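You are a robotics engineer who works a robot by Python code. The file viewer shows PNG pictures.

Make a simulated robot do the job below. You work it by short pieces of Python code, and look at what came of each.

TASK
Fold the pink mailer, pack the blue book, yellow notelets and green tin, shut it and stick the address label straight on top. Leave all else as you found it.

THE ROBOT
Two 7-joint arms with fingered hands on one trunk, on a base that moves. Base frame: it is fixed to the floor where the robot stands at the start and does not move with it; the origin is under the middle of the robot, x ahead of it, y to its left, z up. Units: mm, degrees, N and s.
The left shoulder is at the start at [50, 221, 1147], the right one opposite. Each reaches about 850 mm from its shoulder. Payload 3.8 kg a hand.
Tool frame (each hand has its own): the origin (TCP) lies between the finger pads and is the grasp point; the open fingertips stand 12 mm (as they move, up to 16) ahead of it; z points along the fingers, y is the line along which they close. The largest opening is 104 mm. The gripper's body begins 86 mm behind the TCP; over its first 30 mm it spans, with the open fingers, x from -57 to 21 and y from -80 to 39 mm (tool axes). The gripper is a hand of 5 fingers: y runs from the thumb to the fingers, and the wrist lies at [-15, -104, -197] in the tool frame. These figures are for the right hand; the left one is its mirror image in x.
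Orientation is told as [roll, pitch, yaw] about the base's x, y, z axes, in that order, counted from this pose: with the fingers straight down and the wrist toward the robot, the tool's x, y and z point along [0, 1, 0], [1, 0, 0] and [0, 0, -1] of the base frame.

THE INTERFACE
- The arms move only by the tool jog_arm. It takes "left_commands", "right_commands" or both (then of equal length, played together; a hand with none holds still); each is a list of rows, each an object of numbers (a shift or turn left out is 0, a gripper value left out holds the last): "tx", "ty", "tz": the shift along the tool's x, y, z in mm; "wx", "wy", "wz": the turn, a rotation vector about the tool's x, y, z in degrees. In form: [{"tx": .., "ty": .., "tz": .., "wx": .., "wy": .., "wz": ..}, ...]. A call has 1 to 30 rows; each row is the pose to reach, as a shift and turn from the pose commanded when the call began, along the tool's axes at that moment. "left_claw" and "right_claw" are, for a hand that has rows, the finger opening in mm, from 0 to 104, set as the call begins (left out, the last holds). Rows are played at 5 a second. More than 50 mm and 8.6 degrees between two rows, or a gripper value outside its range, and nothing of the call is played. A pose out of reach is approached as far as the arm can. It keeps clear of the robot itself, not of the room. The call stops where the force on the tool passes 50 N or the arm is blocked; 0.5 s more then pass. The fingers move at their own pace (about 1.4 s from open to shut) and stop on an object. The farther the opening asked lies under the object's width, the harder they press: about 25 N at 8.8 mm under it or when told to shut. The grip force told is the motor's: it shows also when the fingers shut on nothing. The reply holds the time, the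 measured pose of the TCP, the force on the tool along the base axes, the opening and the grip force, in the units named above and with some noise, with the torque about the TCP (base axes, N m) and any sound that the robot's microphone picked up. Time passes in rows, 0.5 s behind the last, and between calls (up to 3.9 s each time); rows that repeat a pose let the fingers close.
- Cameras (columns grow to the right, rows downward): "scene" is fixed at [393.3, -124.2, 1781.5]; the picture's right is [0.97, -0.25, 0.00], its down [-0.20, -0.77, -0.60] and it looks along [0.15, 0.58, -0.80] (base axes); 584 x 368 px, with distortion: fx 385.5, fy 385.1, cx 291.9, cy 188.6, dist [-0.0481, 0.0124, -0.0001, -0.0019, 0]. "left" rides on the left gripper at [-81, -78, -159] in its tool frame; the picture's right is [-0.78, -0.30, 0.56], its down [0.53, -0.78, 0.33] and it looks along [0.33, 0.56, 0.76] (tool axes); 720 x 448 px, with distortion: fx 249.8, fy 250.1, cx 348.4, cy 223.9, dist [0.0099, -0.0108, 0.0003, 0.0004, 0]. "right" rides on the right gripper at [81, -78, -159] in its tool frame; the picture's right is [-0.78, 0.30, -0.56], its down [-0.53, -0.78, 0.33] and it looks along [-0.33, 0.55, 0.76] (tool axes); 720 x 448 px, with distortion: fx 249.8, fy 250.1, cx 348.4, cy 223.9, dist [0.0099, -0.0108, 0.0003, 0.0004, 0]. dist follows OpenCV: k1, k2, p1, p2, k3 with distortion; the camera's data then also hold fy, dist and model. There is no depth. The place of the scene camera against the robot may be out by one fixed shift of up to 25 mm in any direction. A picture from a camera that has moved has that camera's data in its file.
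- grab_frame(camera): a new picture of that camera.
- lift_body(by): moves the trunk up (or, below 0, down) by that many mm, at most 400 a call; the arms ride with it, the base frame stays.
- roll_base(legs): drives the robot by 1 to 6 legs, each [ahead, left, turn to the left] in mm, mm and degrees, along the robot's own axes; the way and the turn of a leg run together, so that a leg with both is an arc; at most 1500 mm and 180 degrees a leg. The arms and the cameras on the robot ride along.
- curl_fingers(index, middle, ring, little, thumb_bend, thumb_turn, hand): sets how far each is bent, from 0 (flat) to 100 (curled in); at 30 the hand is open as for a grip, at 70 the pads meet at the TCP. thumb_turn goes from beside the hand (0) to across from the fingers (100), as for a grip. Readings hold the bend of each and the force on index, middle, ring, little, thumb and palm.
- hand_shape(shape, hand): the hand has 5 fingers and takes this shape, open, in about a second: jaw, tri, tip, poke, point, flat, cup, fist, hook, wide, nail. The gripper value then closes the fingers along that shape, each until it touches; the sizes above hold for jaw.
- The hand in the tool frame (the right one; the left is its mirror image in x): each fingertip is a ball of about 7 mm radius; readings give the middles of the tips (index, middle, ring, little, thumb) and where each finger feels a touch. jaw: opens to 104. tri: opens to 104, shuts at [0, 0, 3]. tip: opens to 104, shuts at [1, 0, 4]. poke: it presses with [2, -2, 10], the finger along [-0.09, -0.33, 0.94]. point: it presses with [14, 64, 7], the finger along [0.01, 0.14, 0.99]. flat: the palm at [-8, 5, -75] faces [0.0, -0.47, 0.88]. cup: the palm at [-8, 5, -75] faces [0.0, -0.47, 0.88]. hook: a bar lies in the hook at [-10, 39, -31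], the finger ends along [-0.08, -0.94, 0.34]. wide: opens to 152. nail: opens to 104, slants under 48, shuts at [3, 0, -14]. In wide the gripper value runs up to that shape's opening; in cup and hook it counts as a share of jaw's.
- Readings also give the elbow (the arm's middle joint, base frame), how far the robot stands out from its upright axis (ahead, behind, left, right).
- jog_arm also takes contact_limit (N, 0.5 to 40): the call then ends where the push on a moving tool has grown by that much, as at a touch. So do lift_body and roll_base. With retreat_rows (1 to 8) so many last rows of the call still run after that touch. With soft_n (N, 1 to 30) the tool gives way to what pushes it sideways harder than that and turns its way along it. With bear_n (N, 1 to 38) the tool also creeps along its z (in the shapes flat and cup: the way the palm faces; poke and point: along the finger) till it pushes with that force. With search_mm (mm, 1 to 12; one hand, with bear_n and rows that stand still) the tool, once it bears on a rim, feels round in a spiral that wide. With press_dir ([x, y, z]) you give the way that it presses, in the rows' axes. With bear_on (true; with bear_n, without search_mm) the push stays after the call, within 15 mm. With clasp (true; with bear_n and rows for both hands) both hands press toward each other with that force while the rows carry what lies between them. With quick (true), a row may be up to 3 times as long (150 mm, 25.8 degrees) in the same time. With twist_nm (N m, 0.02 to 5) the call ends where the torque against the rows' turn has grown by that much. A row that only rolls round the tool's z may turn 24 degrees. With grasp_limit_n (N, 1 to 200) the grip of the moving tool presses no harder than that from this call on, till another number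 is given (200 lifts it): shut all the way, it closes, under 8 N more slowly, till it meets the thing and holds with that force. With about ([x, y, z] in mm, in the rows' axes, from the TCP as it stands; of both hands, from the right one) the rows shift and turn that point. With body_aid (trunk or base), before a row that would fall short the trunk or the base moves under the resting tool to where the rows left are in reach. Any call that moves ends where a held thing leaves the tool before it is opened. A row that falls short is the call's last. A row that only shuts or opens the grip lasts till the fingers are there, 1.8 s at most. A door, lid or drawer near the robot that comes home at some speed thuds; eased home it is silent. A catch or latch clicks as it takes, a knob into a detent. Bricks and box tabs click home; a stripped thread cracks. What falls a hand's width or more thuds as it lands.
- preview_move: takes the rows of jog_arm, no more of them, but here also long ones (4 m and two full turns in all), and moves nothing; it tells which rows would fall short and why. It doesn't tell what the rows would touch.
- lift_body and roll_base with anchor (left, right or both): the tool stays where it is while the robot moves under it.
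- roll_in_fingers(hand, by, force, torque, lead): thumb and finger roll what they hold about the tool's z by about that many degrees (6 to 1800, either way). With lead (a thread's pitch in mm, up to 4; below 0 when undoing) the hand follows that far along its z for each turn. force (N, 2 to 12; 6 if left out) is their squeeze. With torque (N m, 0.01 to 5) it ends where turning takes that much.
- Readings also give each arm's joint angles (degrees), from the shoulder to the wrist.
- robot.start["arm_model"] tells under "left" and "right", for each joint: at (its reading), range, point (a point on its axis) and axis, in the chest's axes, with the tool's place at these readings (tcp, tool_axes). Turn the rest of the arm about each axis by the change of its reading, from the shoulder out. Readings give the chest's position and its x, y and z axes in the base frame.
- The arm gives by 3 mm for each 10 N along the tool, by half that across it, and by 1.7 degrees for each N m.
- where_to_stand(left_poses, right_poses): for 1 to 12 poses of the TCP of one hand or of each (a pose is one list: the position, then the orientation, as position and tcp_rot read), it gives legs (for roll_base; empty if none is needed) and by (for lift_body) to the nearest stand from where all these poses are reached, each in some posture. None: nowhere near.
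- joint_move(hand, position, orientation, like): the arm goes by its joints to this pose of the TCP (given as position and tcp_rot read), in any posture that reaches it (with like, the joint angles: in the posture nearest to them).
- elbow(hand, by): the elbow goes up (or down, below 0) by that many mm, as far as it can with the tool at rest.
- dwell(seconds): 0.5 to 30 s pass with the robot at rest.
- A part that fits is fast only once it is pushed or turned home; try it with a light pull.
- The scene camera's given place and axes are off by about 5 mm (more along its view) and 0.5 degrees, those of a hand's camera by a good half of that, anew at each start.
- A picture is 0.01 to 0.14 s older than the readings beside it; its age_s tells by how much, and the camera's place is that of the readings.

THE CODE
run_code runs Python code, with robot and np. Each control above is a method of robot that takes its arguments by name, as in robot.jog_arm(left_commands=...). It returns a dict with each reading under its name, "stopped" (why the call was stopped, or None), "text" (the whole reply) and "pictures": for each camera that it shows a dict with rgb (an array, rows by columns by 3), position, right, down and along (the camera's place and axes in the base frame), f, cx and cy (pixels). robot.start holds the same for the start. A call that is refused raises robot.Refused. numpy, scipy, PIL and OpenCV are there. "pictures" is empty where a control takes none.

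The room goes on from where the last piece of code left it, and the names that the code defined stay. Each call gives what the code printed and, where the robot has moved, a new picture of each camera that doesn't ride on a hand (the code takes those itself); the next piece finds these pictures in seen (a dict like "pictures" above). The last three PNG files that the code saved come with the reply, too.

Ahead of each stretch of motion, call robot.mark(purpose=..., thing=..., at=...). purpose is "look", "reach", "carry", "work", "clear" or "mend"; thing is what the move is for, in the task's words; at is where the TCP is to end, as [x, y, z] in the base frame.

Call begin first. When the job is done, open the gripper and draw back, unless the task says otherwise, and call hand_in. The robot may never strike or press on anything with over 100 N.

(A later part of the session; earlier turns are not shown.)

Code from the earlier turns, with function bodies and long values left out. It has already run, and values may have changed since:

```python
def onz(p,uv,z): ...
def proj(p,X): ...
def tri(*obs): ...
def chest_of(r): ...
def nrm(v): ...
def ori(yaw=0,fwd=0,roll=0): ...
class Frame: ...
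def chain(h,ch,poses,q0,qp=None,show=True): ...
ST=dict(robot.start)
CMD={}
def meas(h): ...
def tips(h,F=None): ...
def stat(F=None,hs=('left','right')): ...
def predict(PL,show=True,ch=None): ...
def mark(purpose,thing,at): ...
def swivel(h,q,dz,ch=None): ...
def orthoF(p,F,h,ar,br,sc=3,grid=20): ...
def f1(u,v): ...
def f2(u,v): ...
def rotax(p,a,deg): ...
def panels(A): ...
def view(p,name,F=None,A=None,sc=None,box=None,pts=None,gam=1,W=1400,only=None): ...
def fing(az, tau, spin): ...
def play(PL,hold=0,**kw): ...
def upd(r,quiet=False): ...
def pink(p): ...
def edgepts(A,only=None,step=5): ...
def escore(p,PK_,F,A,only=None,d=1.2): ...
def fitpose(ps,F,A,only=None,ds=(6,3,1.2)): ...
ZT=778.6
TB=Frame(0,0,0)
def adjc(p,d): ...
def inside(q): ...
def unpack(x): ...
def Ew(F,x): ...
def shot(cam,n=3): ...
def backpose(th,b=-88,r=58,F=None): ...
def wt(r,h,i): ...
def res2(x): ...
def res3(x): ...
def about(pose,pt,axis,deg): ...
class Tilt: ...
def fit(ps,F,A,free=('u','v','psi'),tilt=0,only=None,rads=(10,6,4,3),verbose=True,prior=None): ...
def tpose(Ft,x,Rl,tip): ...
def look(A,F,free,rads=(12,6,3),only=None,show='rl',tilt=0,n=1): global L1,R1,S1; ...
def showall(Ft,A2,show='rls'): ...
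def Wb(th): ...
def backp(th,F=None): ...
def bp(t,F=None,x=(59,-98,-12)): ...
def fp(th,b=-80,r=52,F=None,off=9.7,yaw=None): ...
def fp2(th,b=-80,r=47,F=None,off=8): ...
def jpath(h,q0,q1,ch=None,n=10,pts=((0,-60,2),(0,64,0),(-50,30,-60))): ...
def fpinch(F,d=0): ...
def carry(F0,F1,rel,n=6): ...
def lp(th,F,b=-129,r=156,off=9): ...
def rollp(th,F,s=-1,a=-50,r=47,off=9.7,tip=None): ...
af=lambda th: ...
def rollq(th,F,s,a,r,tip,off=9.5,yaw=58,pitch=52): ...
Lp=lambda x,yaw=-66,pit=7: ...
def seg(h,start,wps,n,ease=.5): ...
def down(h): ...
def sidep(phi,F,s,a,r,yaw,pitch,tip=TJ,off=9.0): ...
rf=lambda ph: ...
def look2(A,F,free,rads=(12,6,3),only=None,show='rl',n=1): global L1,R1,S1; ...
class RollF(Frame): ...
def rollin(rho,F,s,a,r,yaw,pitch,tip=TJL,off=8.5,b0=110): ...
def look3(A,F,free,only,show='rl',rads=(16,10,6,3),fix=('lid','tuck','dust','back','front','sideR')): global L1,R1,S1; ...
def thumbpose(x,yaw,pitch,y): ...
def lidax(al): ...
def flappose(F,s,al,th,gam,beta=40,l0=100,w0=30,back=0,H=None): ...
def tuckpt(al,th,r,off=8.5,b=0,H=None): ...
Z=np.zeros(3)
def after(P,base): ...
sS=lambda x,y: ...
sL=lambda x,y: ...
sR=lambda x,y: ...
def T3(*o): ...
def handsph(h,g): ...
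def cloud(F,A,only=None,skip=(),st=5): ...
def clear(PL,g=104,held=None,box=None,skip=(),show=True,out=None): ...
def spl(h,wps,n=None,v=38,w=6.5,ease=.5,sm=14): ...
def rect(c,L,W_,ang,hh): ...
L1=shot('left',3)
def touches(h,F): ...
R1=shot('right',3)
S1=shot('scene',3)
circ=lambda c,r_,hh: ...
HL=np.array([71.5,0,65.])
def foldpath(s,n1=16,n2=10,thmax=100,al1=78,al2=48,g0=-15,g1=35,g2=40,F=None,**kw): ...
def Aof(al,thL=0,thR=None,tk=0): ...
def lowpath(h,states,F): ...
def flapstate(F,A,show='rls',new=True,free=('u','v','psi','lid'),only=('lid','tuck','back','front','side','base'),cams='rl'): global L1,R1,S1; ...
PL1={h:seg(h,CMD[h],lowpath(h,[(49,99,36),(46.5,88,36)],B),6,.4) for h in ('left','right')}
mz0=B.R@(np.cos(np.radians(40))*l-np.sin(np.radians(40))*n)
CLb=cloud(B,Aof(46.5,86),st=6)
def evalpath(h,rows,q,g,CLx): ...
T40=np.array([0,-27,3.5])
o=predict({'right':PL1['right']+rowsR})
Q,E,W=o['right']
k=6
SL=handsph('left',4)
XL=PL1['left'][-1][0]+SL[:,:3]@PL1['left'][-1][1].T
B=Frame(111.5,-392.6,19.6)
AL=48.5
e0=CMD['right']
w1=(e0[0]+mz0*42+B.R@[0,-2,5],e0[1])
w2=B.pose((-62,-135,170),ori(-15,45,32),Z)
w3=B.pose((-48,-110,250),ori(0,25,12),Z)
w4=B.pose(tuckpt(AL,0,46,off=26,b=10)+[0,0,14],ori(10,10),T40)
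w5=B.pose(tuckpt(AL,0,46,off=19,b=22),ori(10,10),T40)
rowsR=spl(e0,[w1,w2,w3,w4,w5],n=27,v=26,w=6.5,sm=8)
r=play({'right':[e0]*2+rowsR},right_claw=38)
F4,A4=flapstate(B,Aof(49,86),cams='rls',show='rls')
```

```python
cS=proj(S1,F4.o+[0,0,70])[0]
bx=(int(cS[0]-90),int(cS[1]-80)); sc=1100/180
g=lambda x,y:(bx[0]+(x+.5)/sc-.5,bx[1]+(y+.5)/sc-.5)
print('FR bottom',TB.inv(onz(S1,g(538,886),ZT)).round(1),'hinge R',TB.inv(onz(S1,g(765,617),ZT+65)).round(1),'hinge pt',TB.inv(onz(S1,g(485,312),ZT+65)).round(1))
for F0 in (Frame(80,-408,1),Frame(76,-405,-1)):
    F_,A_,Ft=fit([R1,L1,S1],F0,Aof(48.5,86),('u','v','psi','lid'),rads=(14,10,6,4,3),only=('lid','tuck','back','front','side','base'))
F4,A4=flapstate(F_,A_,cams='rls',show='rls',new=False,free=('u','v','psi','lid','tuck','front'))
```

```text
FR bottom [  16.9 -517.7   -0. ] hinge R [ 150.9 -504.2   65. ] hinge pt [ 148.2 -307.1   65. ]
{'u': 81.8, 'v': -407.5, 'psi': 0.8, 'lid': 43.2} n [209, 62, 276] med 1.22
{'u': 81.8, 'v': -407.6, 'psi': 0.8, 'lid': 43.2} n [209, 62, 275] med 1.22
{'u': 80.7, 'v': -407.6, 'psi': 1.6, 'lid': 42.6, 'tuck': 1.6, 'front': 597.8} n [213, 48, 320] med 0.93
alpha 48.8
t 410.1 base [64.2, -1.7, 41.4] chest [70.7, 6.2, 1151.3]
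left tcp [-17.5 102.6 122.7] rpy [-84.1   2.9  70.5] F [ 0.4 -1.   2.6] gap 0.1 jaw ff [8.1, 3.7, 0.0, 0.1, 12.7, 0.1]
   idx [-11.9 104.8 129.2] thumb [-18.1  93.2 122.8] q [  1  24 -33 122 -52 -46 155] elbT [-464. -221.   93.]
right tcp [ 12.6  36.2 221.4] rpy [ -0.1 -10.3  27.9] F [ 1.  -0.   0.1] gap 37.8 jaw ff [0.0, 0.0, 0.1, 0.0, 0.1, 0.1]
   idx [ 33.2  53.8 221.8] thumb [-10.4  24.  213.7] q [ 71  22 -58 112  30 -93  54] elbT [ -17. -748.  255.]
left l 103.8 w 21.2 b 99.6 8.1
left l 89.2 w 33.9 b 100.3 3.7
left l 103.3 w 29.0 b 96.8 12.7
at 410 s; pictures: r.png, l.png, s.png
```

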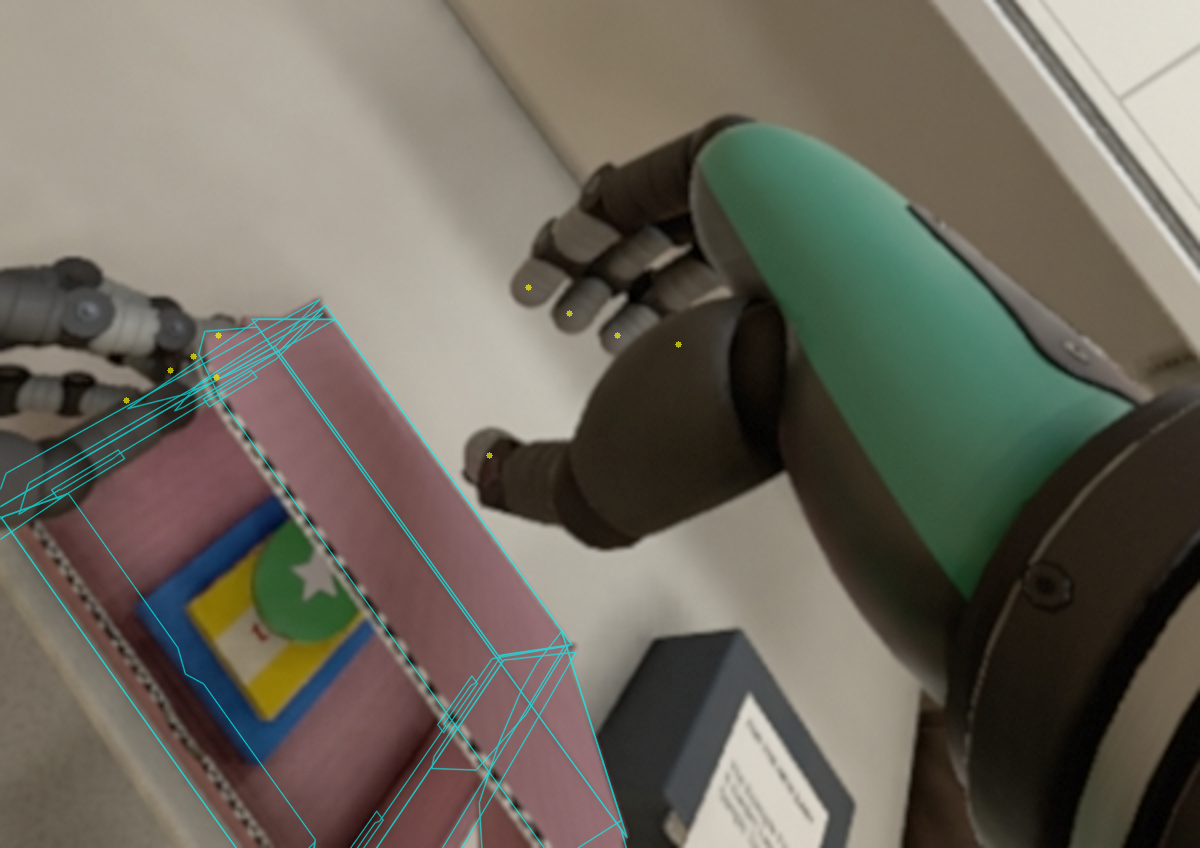

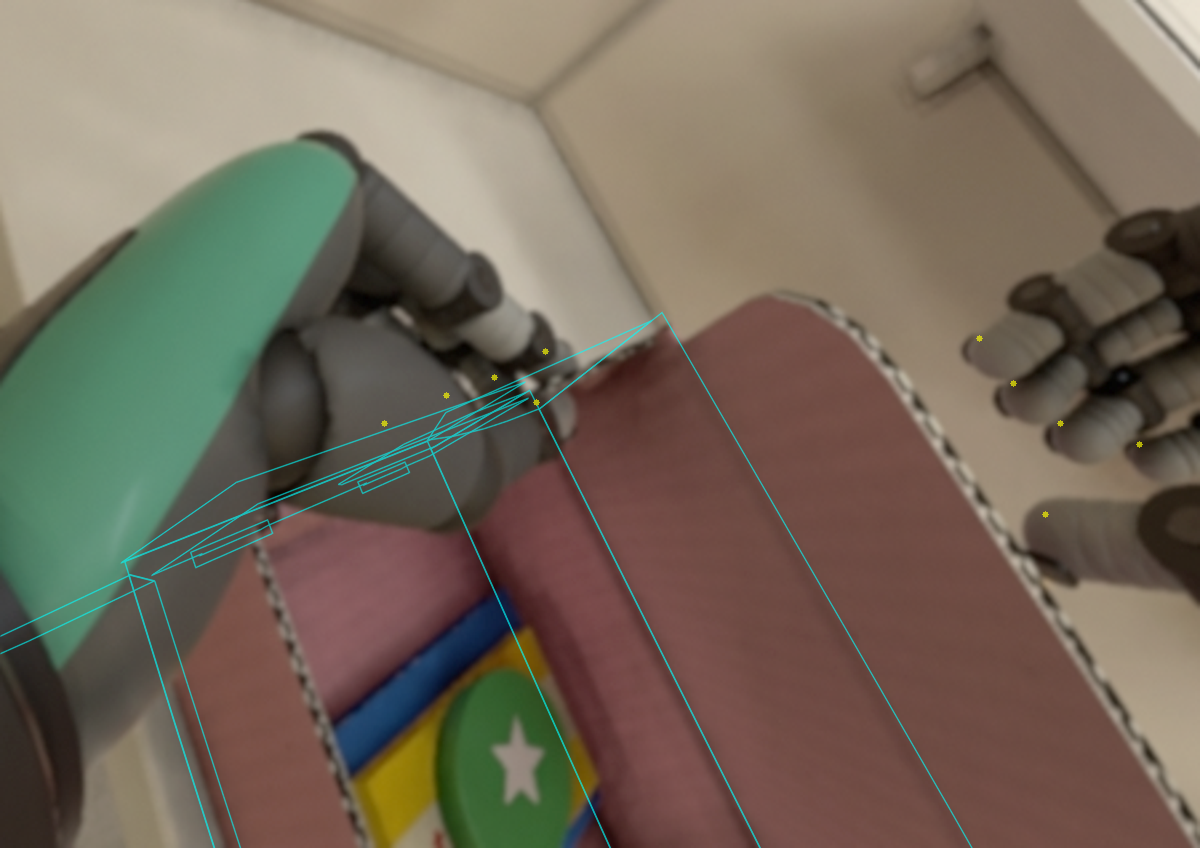

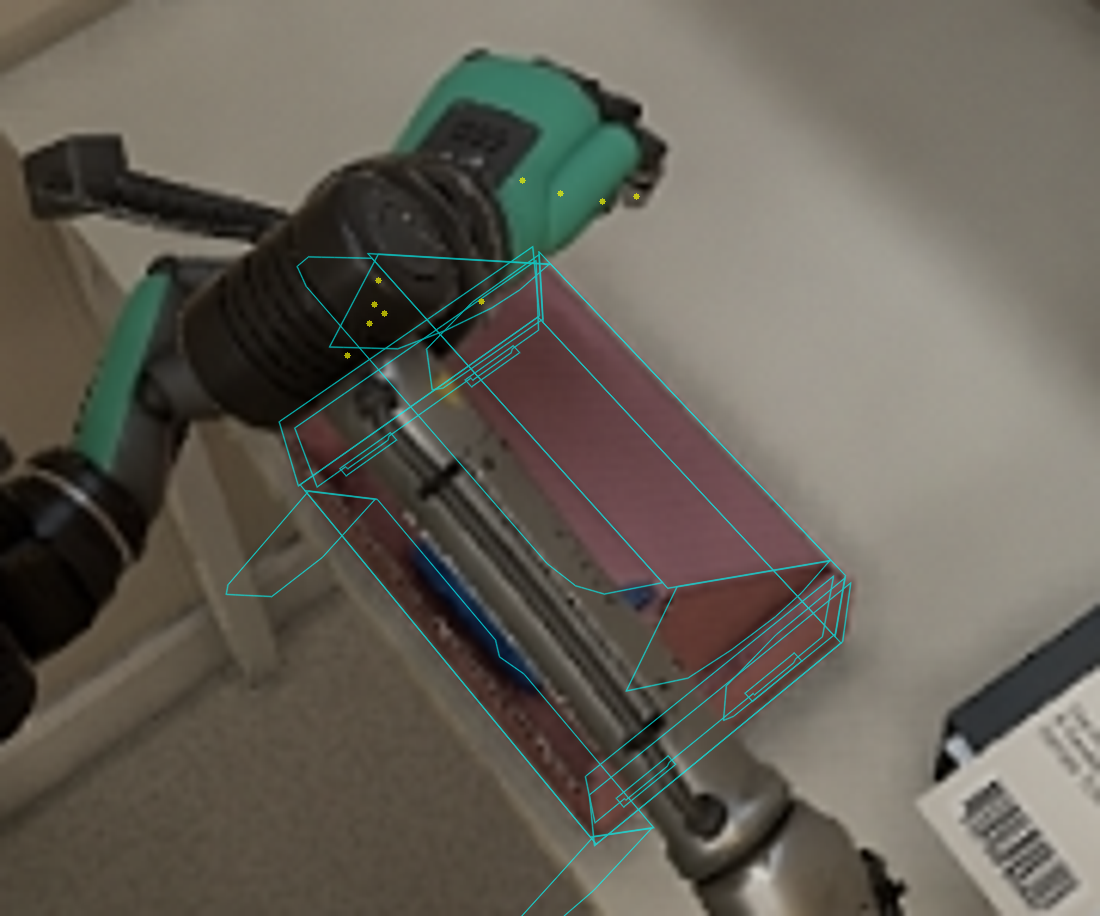

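```python
B=Frame(81.3,-407.6,1.2); AL=48.7
from scipy.optimize import least_squares
def jawtips(g):
    yt=g/2+7; return np.array([[6,yt,3.7],[-11,yt,3.7],[-27.5,yt+1,0],[0,-yt-1,3]])
def corner(F,al,th,r_,b,yaw,g,pen=0,tp=None,off=8.5):
    J=jawtips(g) if tp is None else tp
    T=tuckpt(al,th,r_,off=off,b=b); l,n=lidax(al)
    def f(x):
        Rm=ori(yaw,x[0],x[1]); X=T+(J[:2]-J[3])@Rm.T; return (X-HL)@n-(8.5-pen)
    x=least_squares(f,[5,0]).x; Rm=ori(yaw,*x); X=T+(J[:3]-J[3])@Rm.T
    return F.pose(T,Rm,J[3]),x,((X-HL)@l).round()
G=62; TG=jawtips(G)[3]
seq=[('hover',B.pose(tuckpt(AL,0,47,off=18,b=64),ori(20,8),TG)),('t0',B.pose(tuckpt(AL,0,47,b=64),ori(20,8),TG)),('t65',B.pose(tuckpt(AL,65,39,b=64),ori(16,4),TG))]
for al,th,r_ in ((35,85,36),(27,105,33),(19,105,33)):
    ps,x,ll=corner(B,al,th,r_,64,14,G); print(al,th,x.round(1),ll); seq.append((f'c{al}',ps))
chain('right',chest_of(ST),seq,ST['right_joint angles'])
SL=handsph('left',4); pL,RL=meas('left'); XL=pL+SL[:,:3]@RL.T
for nm,(p,Rm) in seq[:3]:
    S=handsph('right',G); X=p+S[:,:3]@Rm.T; D=np.linalg.norm(X[:,None]-XL[None],axis=2)-S[:,3:4]-SL[None,:,3]; print(nm,D.min().round(),np.unravel_index(D.argmin(),D.shape))
for th in (50,60,70,80):
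    ct=cloud(B,Aof(AL,86,tk=th),only=('tuck',)); d,_=ct[0].query(XL); print(th,(d-SL[:,3]-1.5).min().round())
```

```text
35 85 [1.2 9.8] [90. 85. 81.]
27 105 [8.  7.6] [77. 72. 68.]
19 105 [15.7  5.5] [77. 72. 69.]
hover      [  75   11  -61  103   26 -101   63] err 0/0 elb [ -19. -690.  265.] wr [ -37. -392.  404.]
t0         [  74   11  -62  104   25 -101   63] err 0/0 elb [ -21. -691.  261.] wr [ -45. -392.  398.]
t65        [  70   10  -65  103   24 -102   68] err 0/0 elb [ -30. -689.  241.] wr [ -50. -383.  360.]
c35        [ 61  15 -63 107  23 -94  74] err 0/0 elb [ -46. -721.  205.] wr [ -45. -410.  315.]
c27        [ 60  16 -69 108  14 -91  77] err 0/0 elb [ -50. -727.  199.] wr [ -64. -409.  282.]
c19        [ 59  17 -75 110   3 -90  80] err 0/0 elb [ -54. -730.  192.] wr [ -93. -408.  250.]
hover 76.0 (np.int64(18), np.int64(20))
t0 67.0 (np.int64(18), np.int64(20))
t65 24.0 (np.int64(18), np.int64(20))
50 21.0
60 12.0
70 4.0
80 -0.0
at 410 s; pictures: none, as the robot has not moved
```

```python
pre=B.pose(tuckpt(AL,0,44,off=26,b=50),ori(22,8),TG)
rows=spl('right',[pre,seq[0][1]],n=5,v=20,sm=5,ease=.3)
stroke=[B.pose(tuckpt(AL,th,47.5-th*.12,b=64),ori(20-th*.06,8-th*.06),TG) for th in (0,10,20,30,42)]
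rows+=seg('right',seq[0][1],stroke,8,.3)
mark('work','pink mailer tuck flap',stroke[-1][0])
r=play({'right':rows},right_claw=G,grasp_limit_n=200); print(r['stopped'])
def tuckstate(F,al,tk,show='rl',new=True,free=('u','v','psi','lid','tuck')):
    global R1,L1,S1
    if new: R1=shot('right',2); L1=shot('left',2); S1=shot('scene',2)
    F_,A_,Ft=fit([R1,L1,S1],F,Aof(al,86,tk=tk),free[:3],rads=(12,8,5,3),only=('back','front','side','base'),verbose=False)
    F_,A_,Ft=fit([R1,L1,S1],F_,A_,free,rads=(8,5,3,3),only=('lid','tuck','back','front','side','base'))
    al=180-A_['back']-A_['lid']; print('alpha',round(al,1)); stat(F_); touches('right',F_); touches('left',F_)
    pt=np.r_[tips('right'),tips('left')]
    if 'r' in show: view(R1,'r.png',Ft,A_,box=(100,100,550,448),W=1200,gam=.8,pts=pt)
    if 'l' in show: view(L1,'l.png',Ft,A_,box=(150,100,650,448),W=1200,gam=.8,pts=pt)
    if 's' in show:
        c=proj(S1,Ft.o+[0,0,70])[0]; view(S1,'s.png',Ft,A_,pts=pt,box=(int(c[0]-90),int(c[1]-80),int(c[0]+90),int(c[1]+70)),W=1100)
    return F_,A_
F4,A4=tuckstate(B,47,32,show='rls')
```

```text
right off 4.2 mm 0.4 deg, force 6.2
None
{'u': 93.3, 'v': -410.2, 'psi': -2.4, 'lid': 41.2, 'tuck': 55.4} n [175, 35, 232] med 1.75
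alpha 50.2
t 413.2 base [64.3, -1.7, 41.4] chest [70.7, 6.3, 1151.3]
left tcp [-36.4 103.6 120.9] rpy [-84.    2.9  74.5] F [-0.2 -1.  -0.6] gap 0.1 jaw ff [9.6, 2.2, 0.1, 0.0, 13.9, 0.0]
   idx [-31.3 103.9 125. ] thumb [-37.8  94.  119.3] q [  1  24 -33 122 -52 -45 155] elbT [-464. -221.   92.]
right tcp [-41.8  75.  191.8] rpy [ 0.3 -5.3 21.2] F [1.4 1.4 5.9] gap 62.5 jaw ff [0.0, 0.0, 0.0, 0.0, 6.0, 0.0]
   idx [ -8.   94.3 190.5] thumb [-79.   61.4 185.1] q [  76   12  -68  105   29 -101   71] elbT [ -19. -696.  272.]
tcp [-41.8  75.  191.8]
[-83.6  64.1 176.7] [ 4.2 -4.1  8.1] 6.0
tcp [-36.4 103.6 120.9]
[-31.7 100.7 125.3] [-0.1 -3.2  0.4] 9.6
[-35.7 101.  109.4] [-0.6 -5.6  1. ] 2.2
[-37.   97.8 119.1] [ 0.   3.9 -0.2] 13.9
at 413 s; pictures: scene, r.png, l.png, s.png
```

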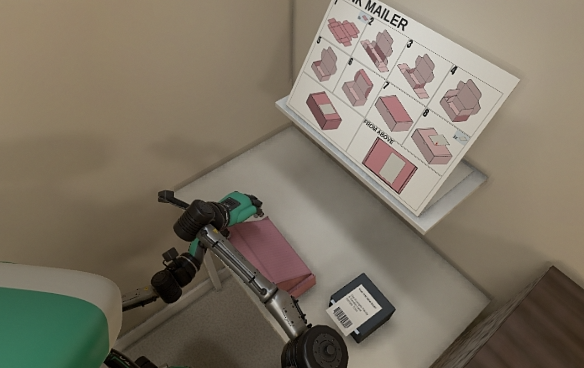

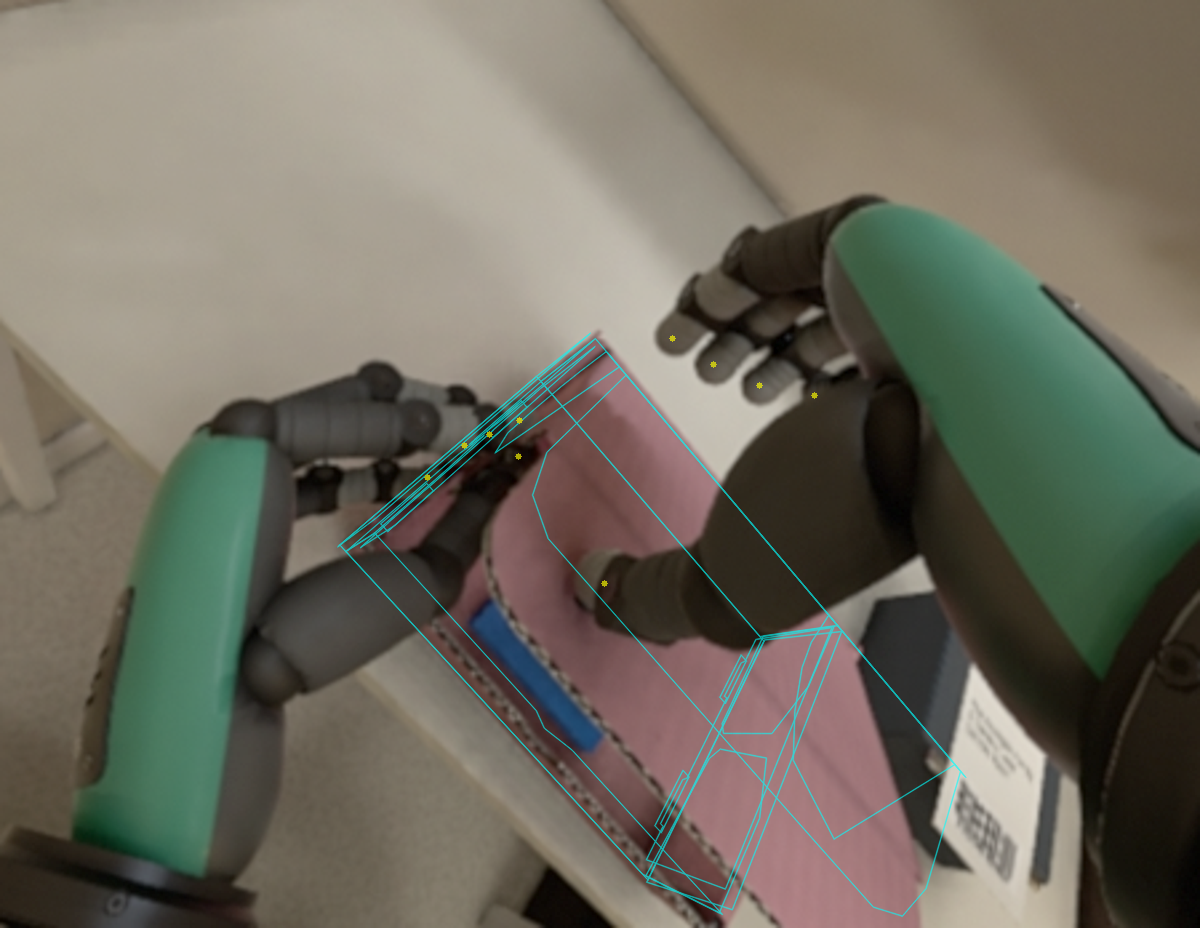

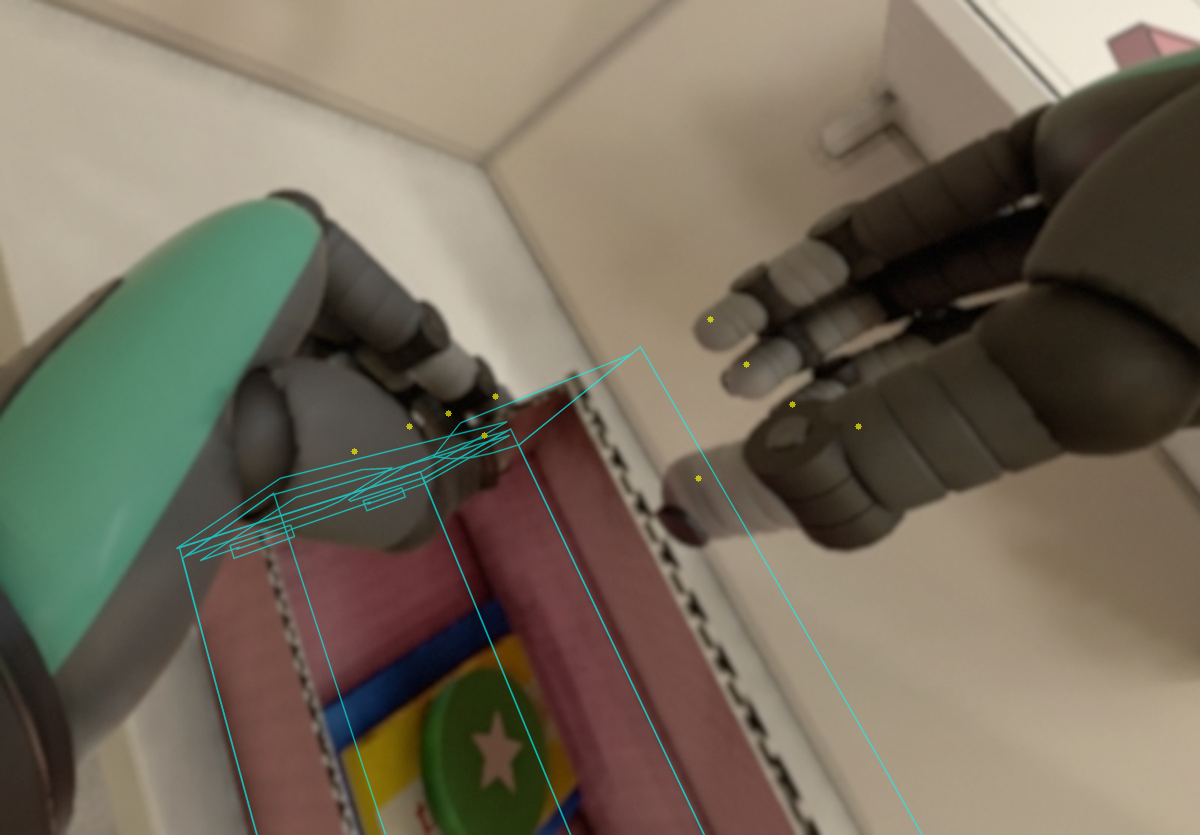

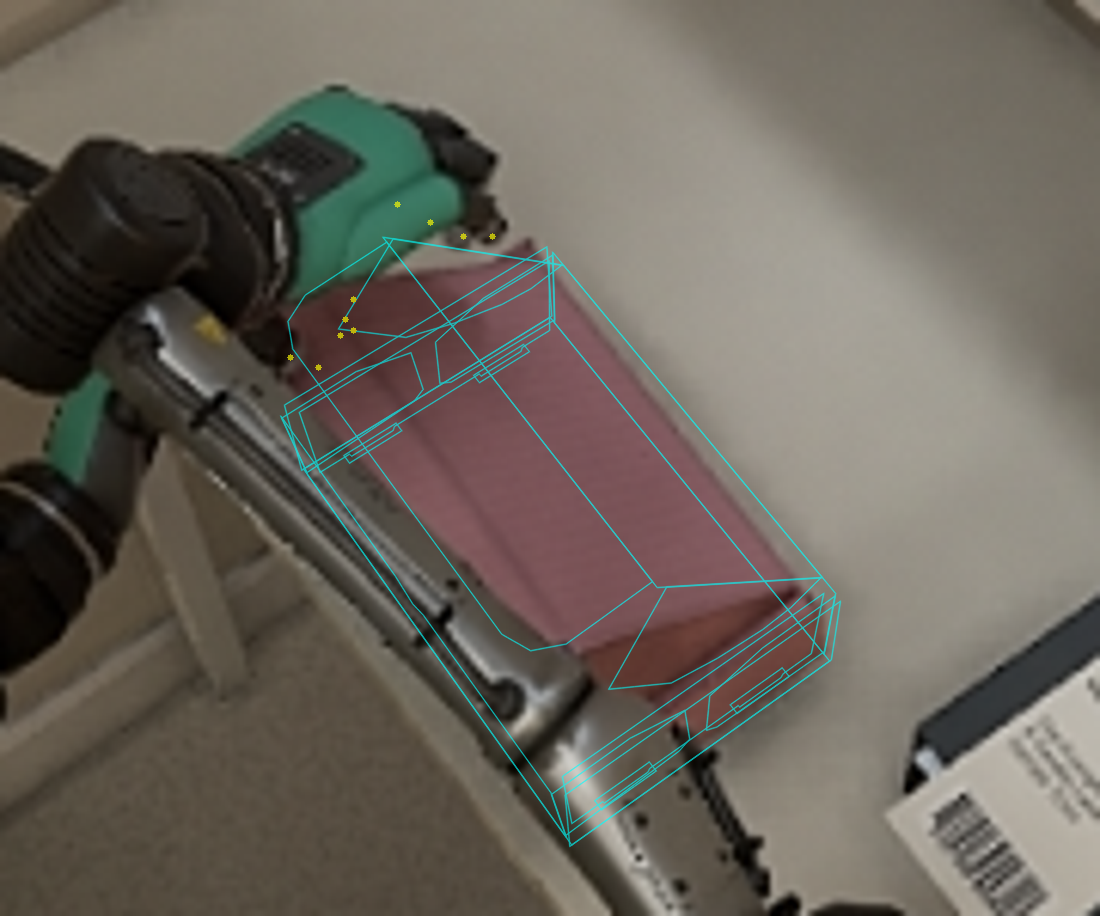

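```python
view(R1,'r.png',box=(220,200,470,448),W=1100,gam=.7)
view(S1,'s.png',box=(215,195,335,315),W=1100,gam=.7)
view(L1,'l.png',box=(300,220,520,448),W=1100,gam=.7)
best=[]
for al in (38,42,46):
    for tk in (8,18,30):
        F_,A_,Ft=fit([R1,L1,S1],Frame(82,-405,1),Aof(al,86,tk=tk),('u','v','psi','lid','tuck'),rads=(6,4,3),only=('lid','tuck','back','front','side','base'))
```

```text
{'u': 92.7, 'v': -408.3, 'psi': -0.4, 'lid': 52.2, 'tuck': 15.1} n [149, 73, 194] med 1.65
{'u': 92.7, 'v': -409.4, 'psi': 0.4, 'lid': 52.8, 'tuck': 40.6} n [134, 70, 167] med 1.70
{'u': 93.0, 'v': -409.0, 'psi': 0.6, 'lid': 53.0, 'tuck': 46.3} n [132, 59, 168] med 1.75
{'u': 93.3, 'v': -409.9, 'psi': -1.3, 'lid': 52.5, 'tuck': -1.3} n [157, 64, 222] med 1.76
{'u': 93.9, 'v': -409.6, 'psi': -1.3, 'lid': 52.6, 'tuck': 6.6} n [154, 67, 223] med 1.57
{'u': 93.7, 'v': -409.8, 'psi': -1.4, 'lid': 52.6, 'tuck': 6.3} n [164, 70, 224] med 1.68
{'u': 93.0, 'v': -409.2, 'psi': -0.0, 'lid': 52.2, 'tuck': 1.7} n [127, 50, 207] med 1.57
{'u': 92.8, 'v': -409.2, 'psi': 0.0, 'lid': 52.2, 'tuck': 2.1} n [126, 48, 208] med 1.58
{'u': 93.7, 'v': -409.2, 'psi': -0.4, 'lid': 52.4, 'tuck': 2.0} n [136, 55, 213] med 1.52
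at 413 s; pictures: r.png, s.png, l.png
```

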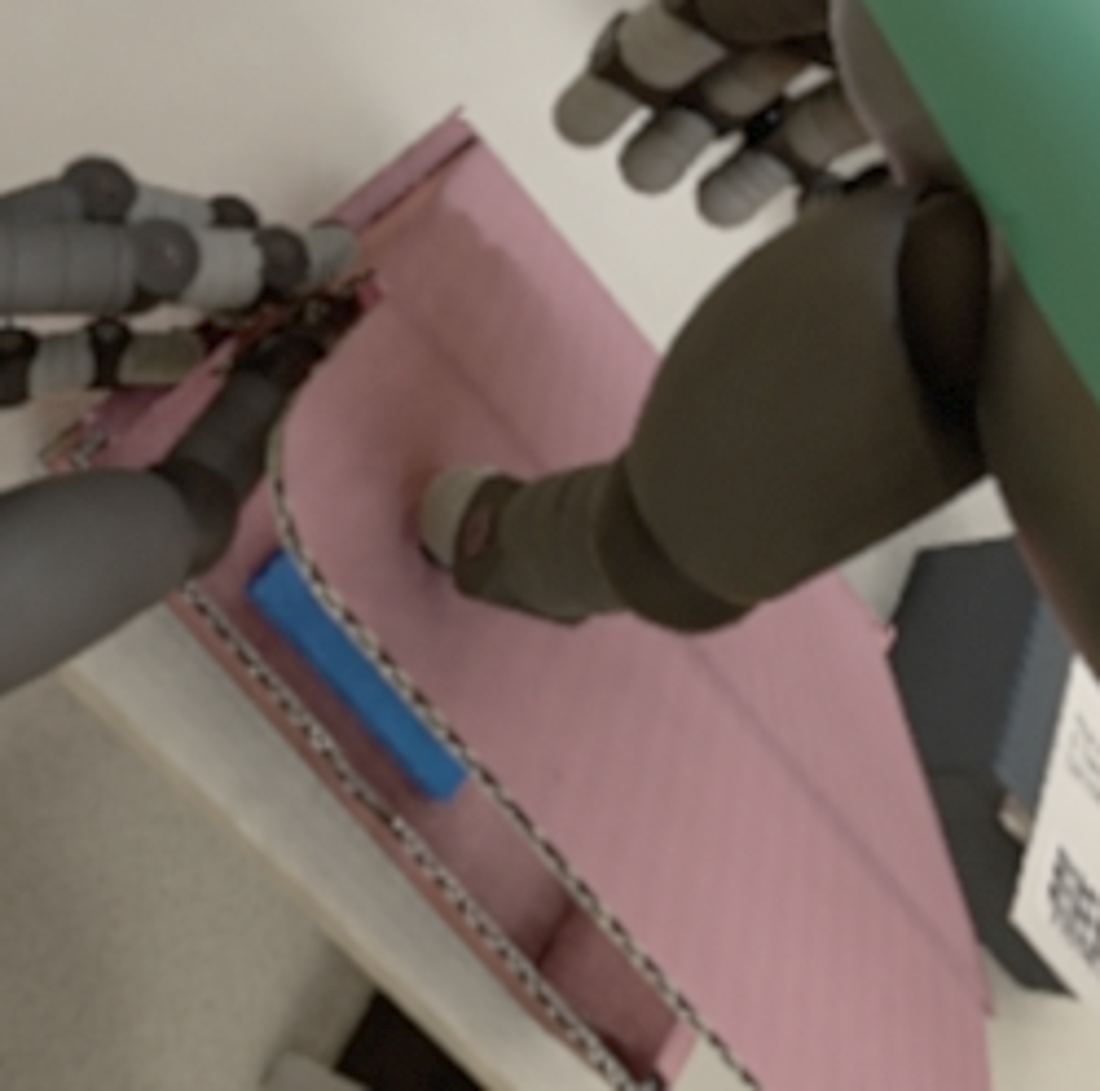

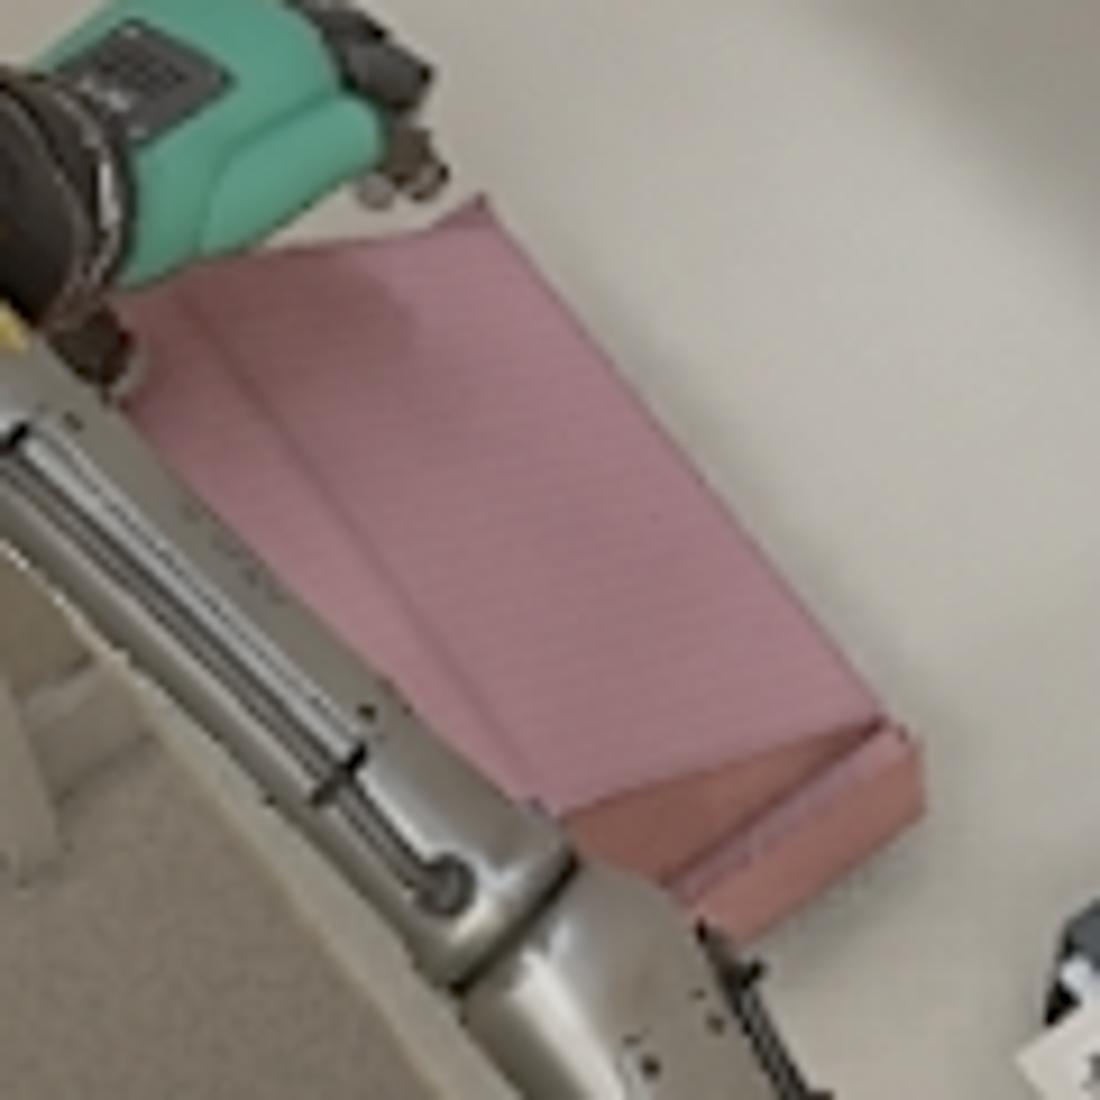

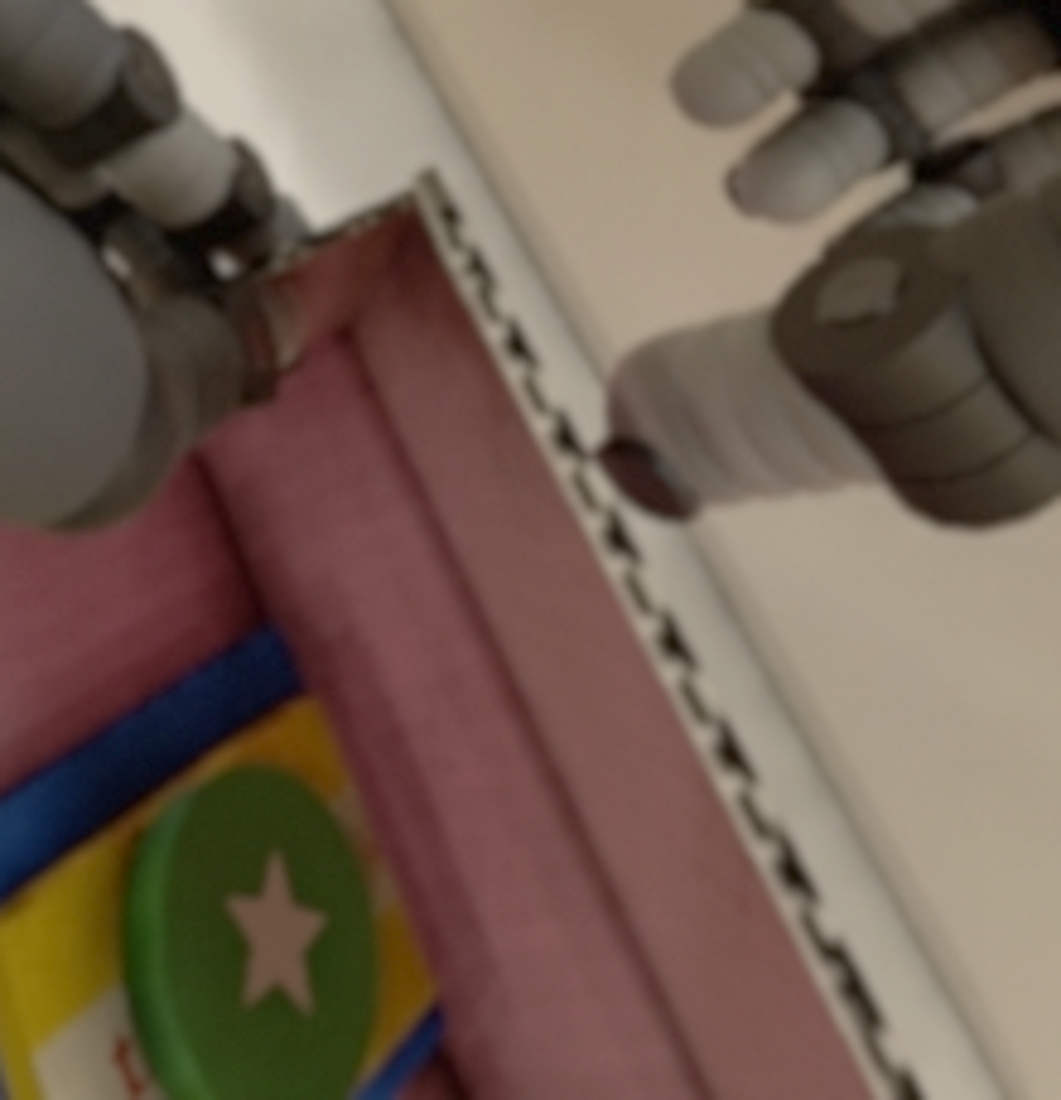

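```python
def px(box,W):
    sc=min(W/(box[2]-box[0]),1100/(box[3]-box[1])); return lambda x,y:(box[0]+(x+.5)/sc-.5,box[1]+(y+.5)/sc-.5)
pR=px((220,200,470,448),1100); pS=px((215,195,335,315),1100); pL_=px((300,220,520,448),1100)
def TBx(*o):
    X,e=tri(*o); return B.inv(X).round(1),e
print('hingeL',TBx((R1,pR(478,135)),(S1,pS(492,222))),TBx((R1,pR(478,135)),(L1,pL_(352,325))))
print('hingeR',TBx((R1,pR(885,648)),(S1,pS(885,718))))
print('creaseL',TBx((R1,pR(380,290)),(S1,pS(178,275))),TBx((R1,pR(380,290)),(L1,pL_(418,190))))
print('creaseR',TBx((R1,pR(992,1012)),(S1,pS(558,820))))
print('back bottom R',B.inv(onz(S1,pS(927,808),ZT)).round(1),'wall top back L',TBx((R1,pR(462,108)),(S1,pS(482,192))),'R',TBx((R1,pR(893,628)),(S1,pS(915,738))))
p,Rm=meas('right'); print('thumb',tips('right',B)[4].round(1),B.inv(p+Rm@np.array(r['right_touch'][4])).round(1)); print('left',tips('left',B).round(1), ST['left_wrist_torque'],np.array(ST['left_wrist_torque'])@B.R)
```

```text
hingeL (array([75.7, 91. , 84.5]), [0.6, 0.6]) (array([87.5, 86.6, 72.6]), [3.2, 3.2])
hingeR (array([  54.6, -110.2,   89.9]), [2.9, 2.9])
creaseL (array([-28.4,  94.2, 157.3]), [0.5, 0.5]) (array([-28.5,  93.8, 156.4]), [0.0, 0.0])
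creaseR (array([-46.2, -98.2, 159.9]), [0.9, 0.9])
back bottom R [  78.  -111.4    0. ] wall top back L (array([ 79.2, 100.7,  84.7]), [0.3, 0.3]) R (array([  62.8, -116.5,   83.7]), [0.8, 0.8])
thumb [-63.   63.4 185.1] [-67.4  66.4 176.7]
left [[-12.7 102.8 125. ]
 [-16.4 105.7 108.6]
 [-19.3 108.5  94. ]
 [-32.9 109.   79.9]
 [-19.9  93.3 119.3]] [0.02, -0.08, 0.06] [-0.01610698 -0.08087376  0.06      ]
at 413 s; pictures: none, as the robot has not moved
```

```python
B=Frame(90.4,-410.4,-3.5); AL=43.5
pL,RL=meas('left'); print('left now',B.inv(pL).round(1),'thumb R',tips('right',B)[4].round(1))
Ltgt=(CMD['left'][0]+B.R@[4,0,-4.5],CMD['left'][1])
tp=np.array(ST['right_fingertips'][4]); print(tp)
wpR=[B.pose(tuckpt(AL,th,r_,off=off,b=61),ori(21,5),tp) for th,r_,off in ((22,41,7),(36,41,5),(50,40,5))]
Rr=seg('right',CMD['right'],wpR,10,.2)
Lr=seg('left',CMD['left'],[Ltgt],4,.2)+[Ltgt]*6
mark('work','pink mailer tuck flap',wpR[-1][0])
r=play({'right':Rr,'left':Lr}); print(r['stopped'])
R1=shot('right',2); L1=shot('left',2); S1=shot('scene',2)
stat(B); touches('right',B); touches('left',B)
A=Aof(AL,86,tk=45); pt=np.r_[tips('right'),tips('left')]
view(R1,'r.png',B,A,box=(190,170,470,448),W=1100,gam=.7,pts=pt)
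view(S1,'s.png',B,A,box=(205,195,335,315),W=1100,gam=.7,pts=pt)
view(L1,'l.png',B,A,box=(200,180,520,448),W=1100,gam=.7,pts=pt);
```

```text
left now [-35.4 103.3 120.9] thumb R [-77.2  60.2 185.1]
[  0.7 -40.    3. ]
  right off 4.9 mm 0.8 deg, force 9.5
  left off 3.3 mm 0.2 deg, force 3.1
None
t 416.4 base [64.3, -1.7, 41.4] chest [70.9, 6.4, 1151.3]
left tcp [-29.7 102.  117.1] rpy [-83.8   2.8  75.4] F [-0.  -3.  -0.9] gap 0.1 jaw ff [8.9, 2.2, 0.1, 1.7, 13.8, 0.1]
   idx [-24.4 102.9 123.3] thumb [-29.5  92.2 116.3] q [  2  24 -33 121 -52 -45 155] elbT [-462. -224.   93.]
right tcp [-32.9  74.9 170.7] rpy [ 0.5 -4.5 21.3] F [-1.4  1.5  9.3] gap 62.4 jaw ff [0.0, 0.0, 0.1, 0.0, 8.2, 0.0]
   idx [  0.9  94.2 168.9] thumb [-69.3  61.8 164.5] q [ 74  13 -68 103  28 -99  71] elbT [ -21. -703.  262.]
tcp [-32.9  74.9 170.7]
[-74.8  64.3 154.9] [ 4.3 -4.9  9.2] 8.2
tcp [-29.7 102.  117.1]
[-25.6  98.3 121.7] [ 1.8 -4.7  0.2] 8.9
[-29.4  99.  106.5] [-0.7 -5.8  0.4] 2.2
[-44.3 108.2  66.1] [8.1 2.2 1.9] 1.7
[-29.2  96.7 116.1] [ 0.   4.5 -0.9] 13.8
at 416 s; pictures: scene, r.png, s.png, l.png
```

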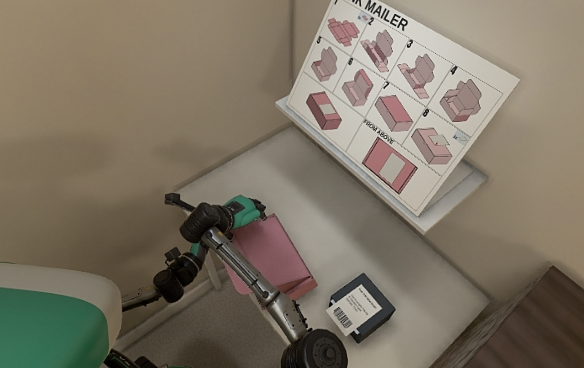

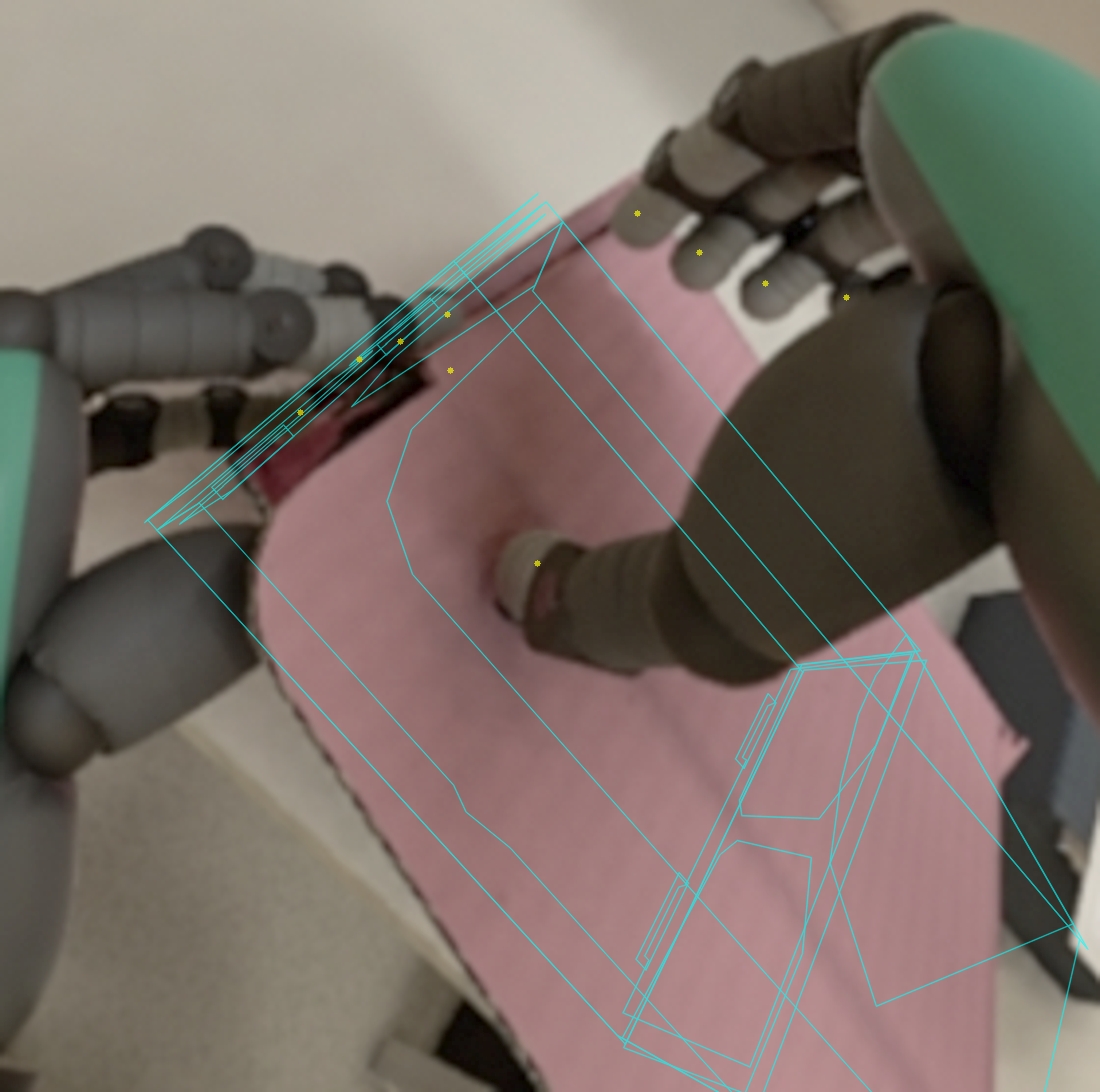

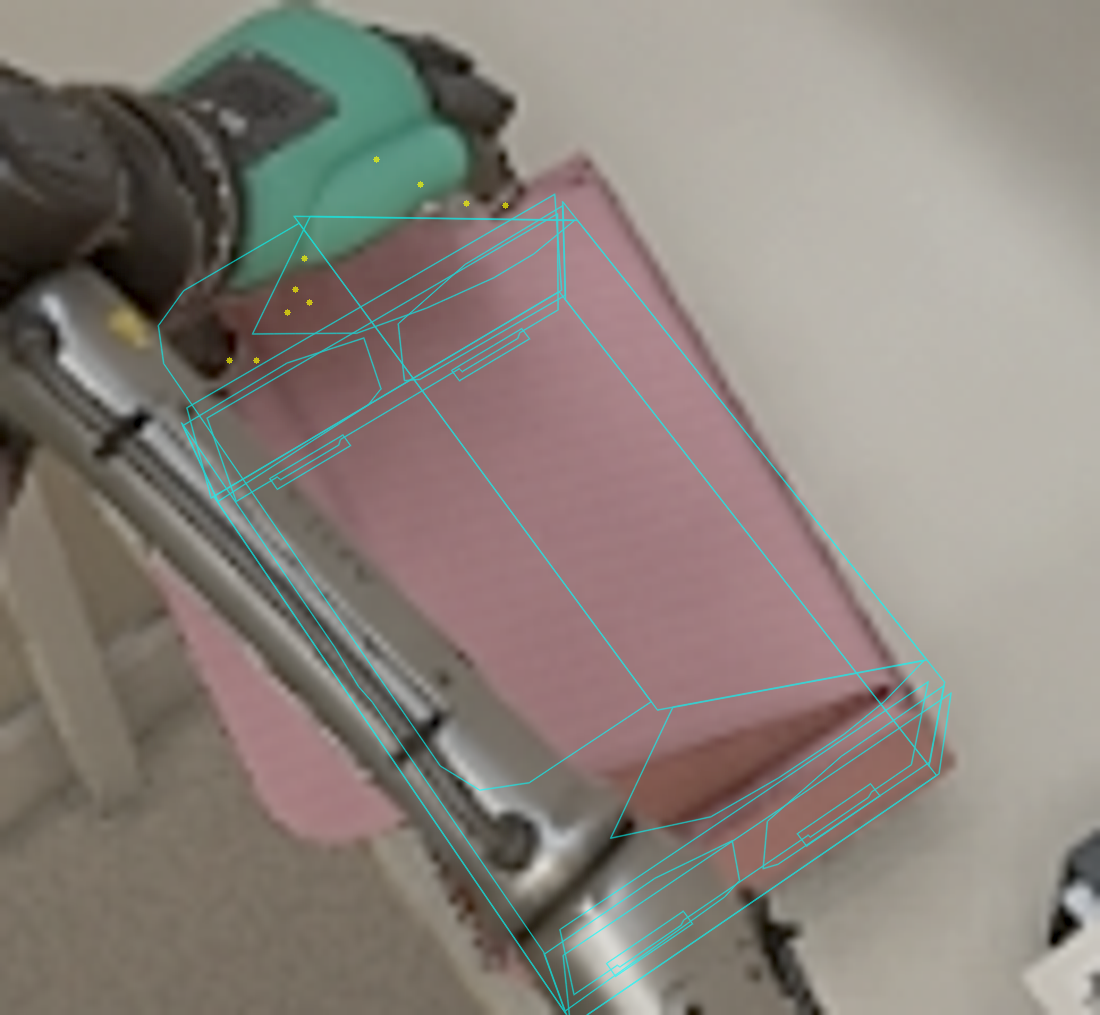

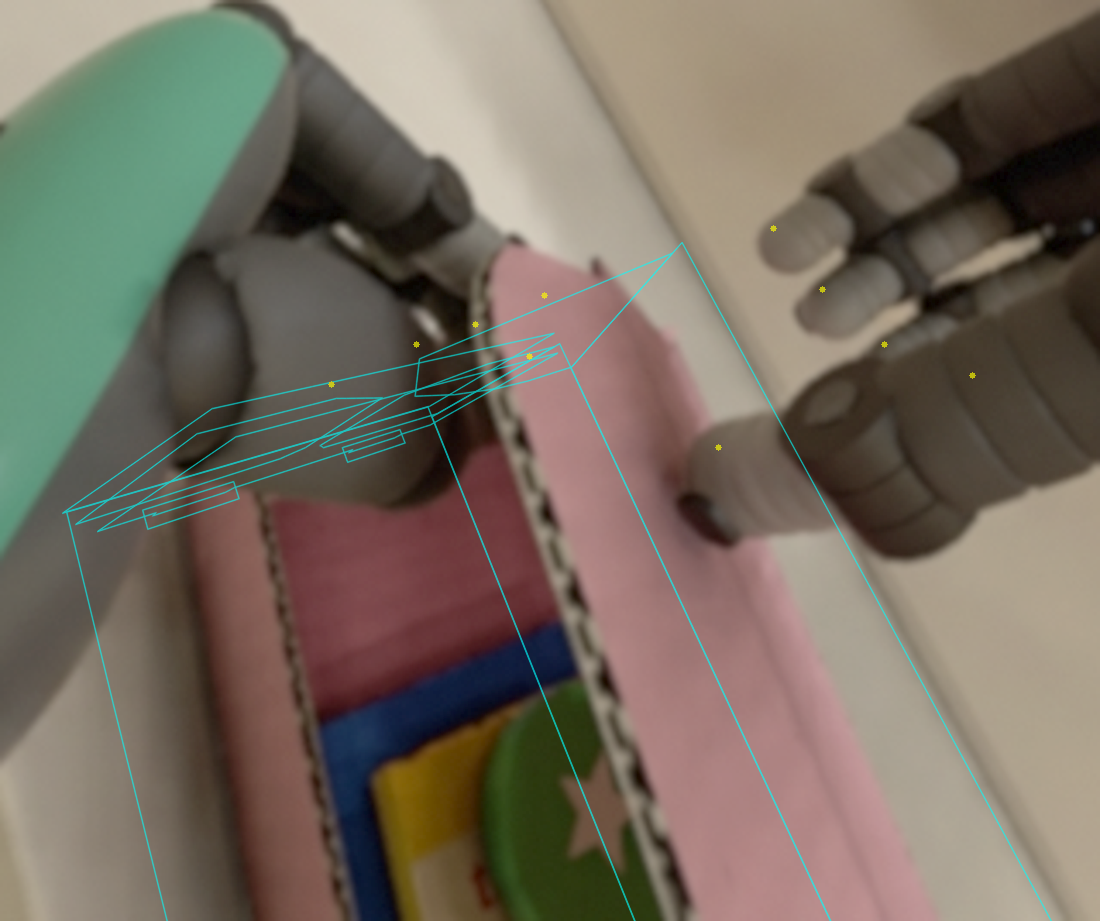

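```python
view(R1,'r.png',box=(190,170,470,448),W=1100,gam=.7)
view(S1,'s.png',box=(205,195,335,315),W=1100,gam=.7)
view(L1,'l.png',box=(200,180,520,448),W=1100,gam=.6);
```

```text
at 416 s; pictures: r.png, s.png, l.png
```

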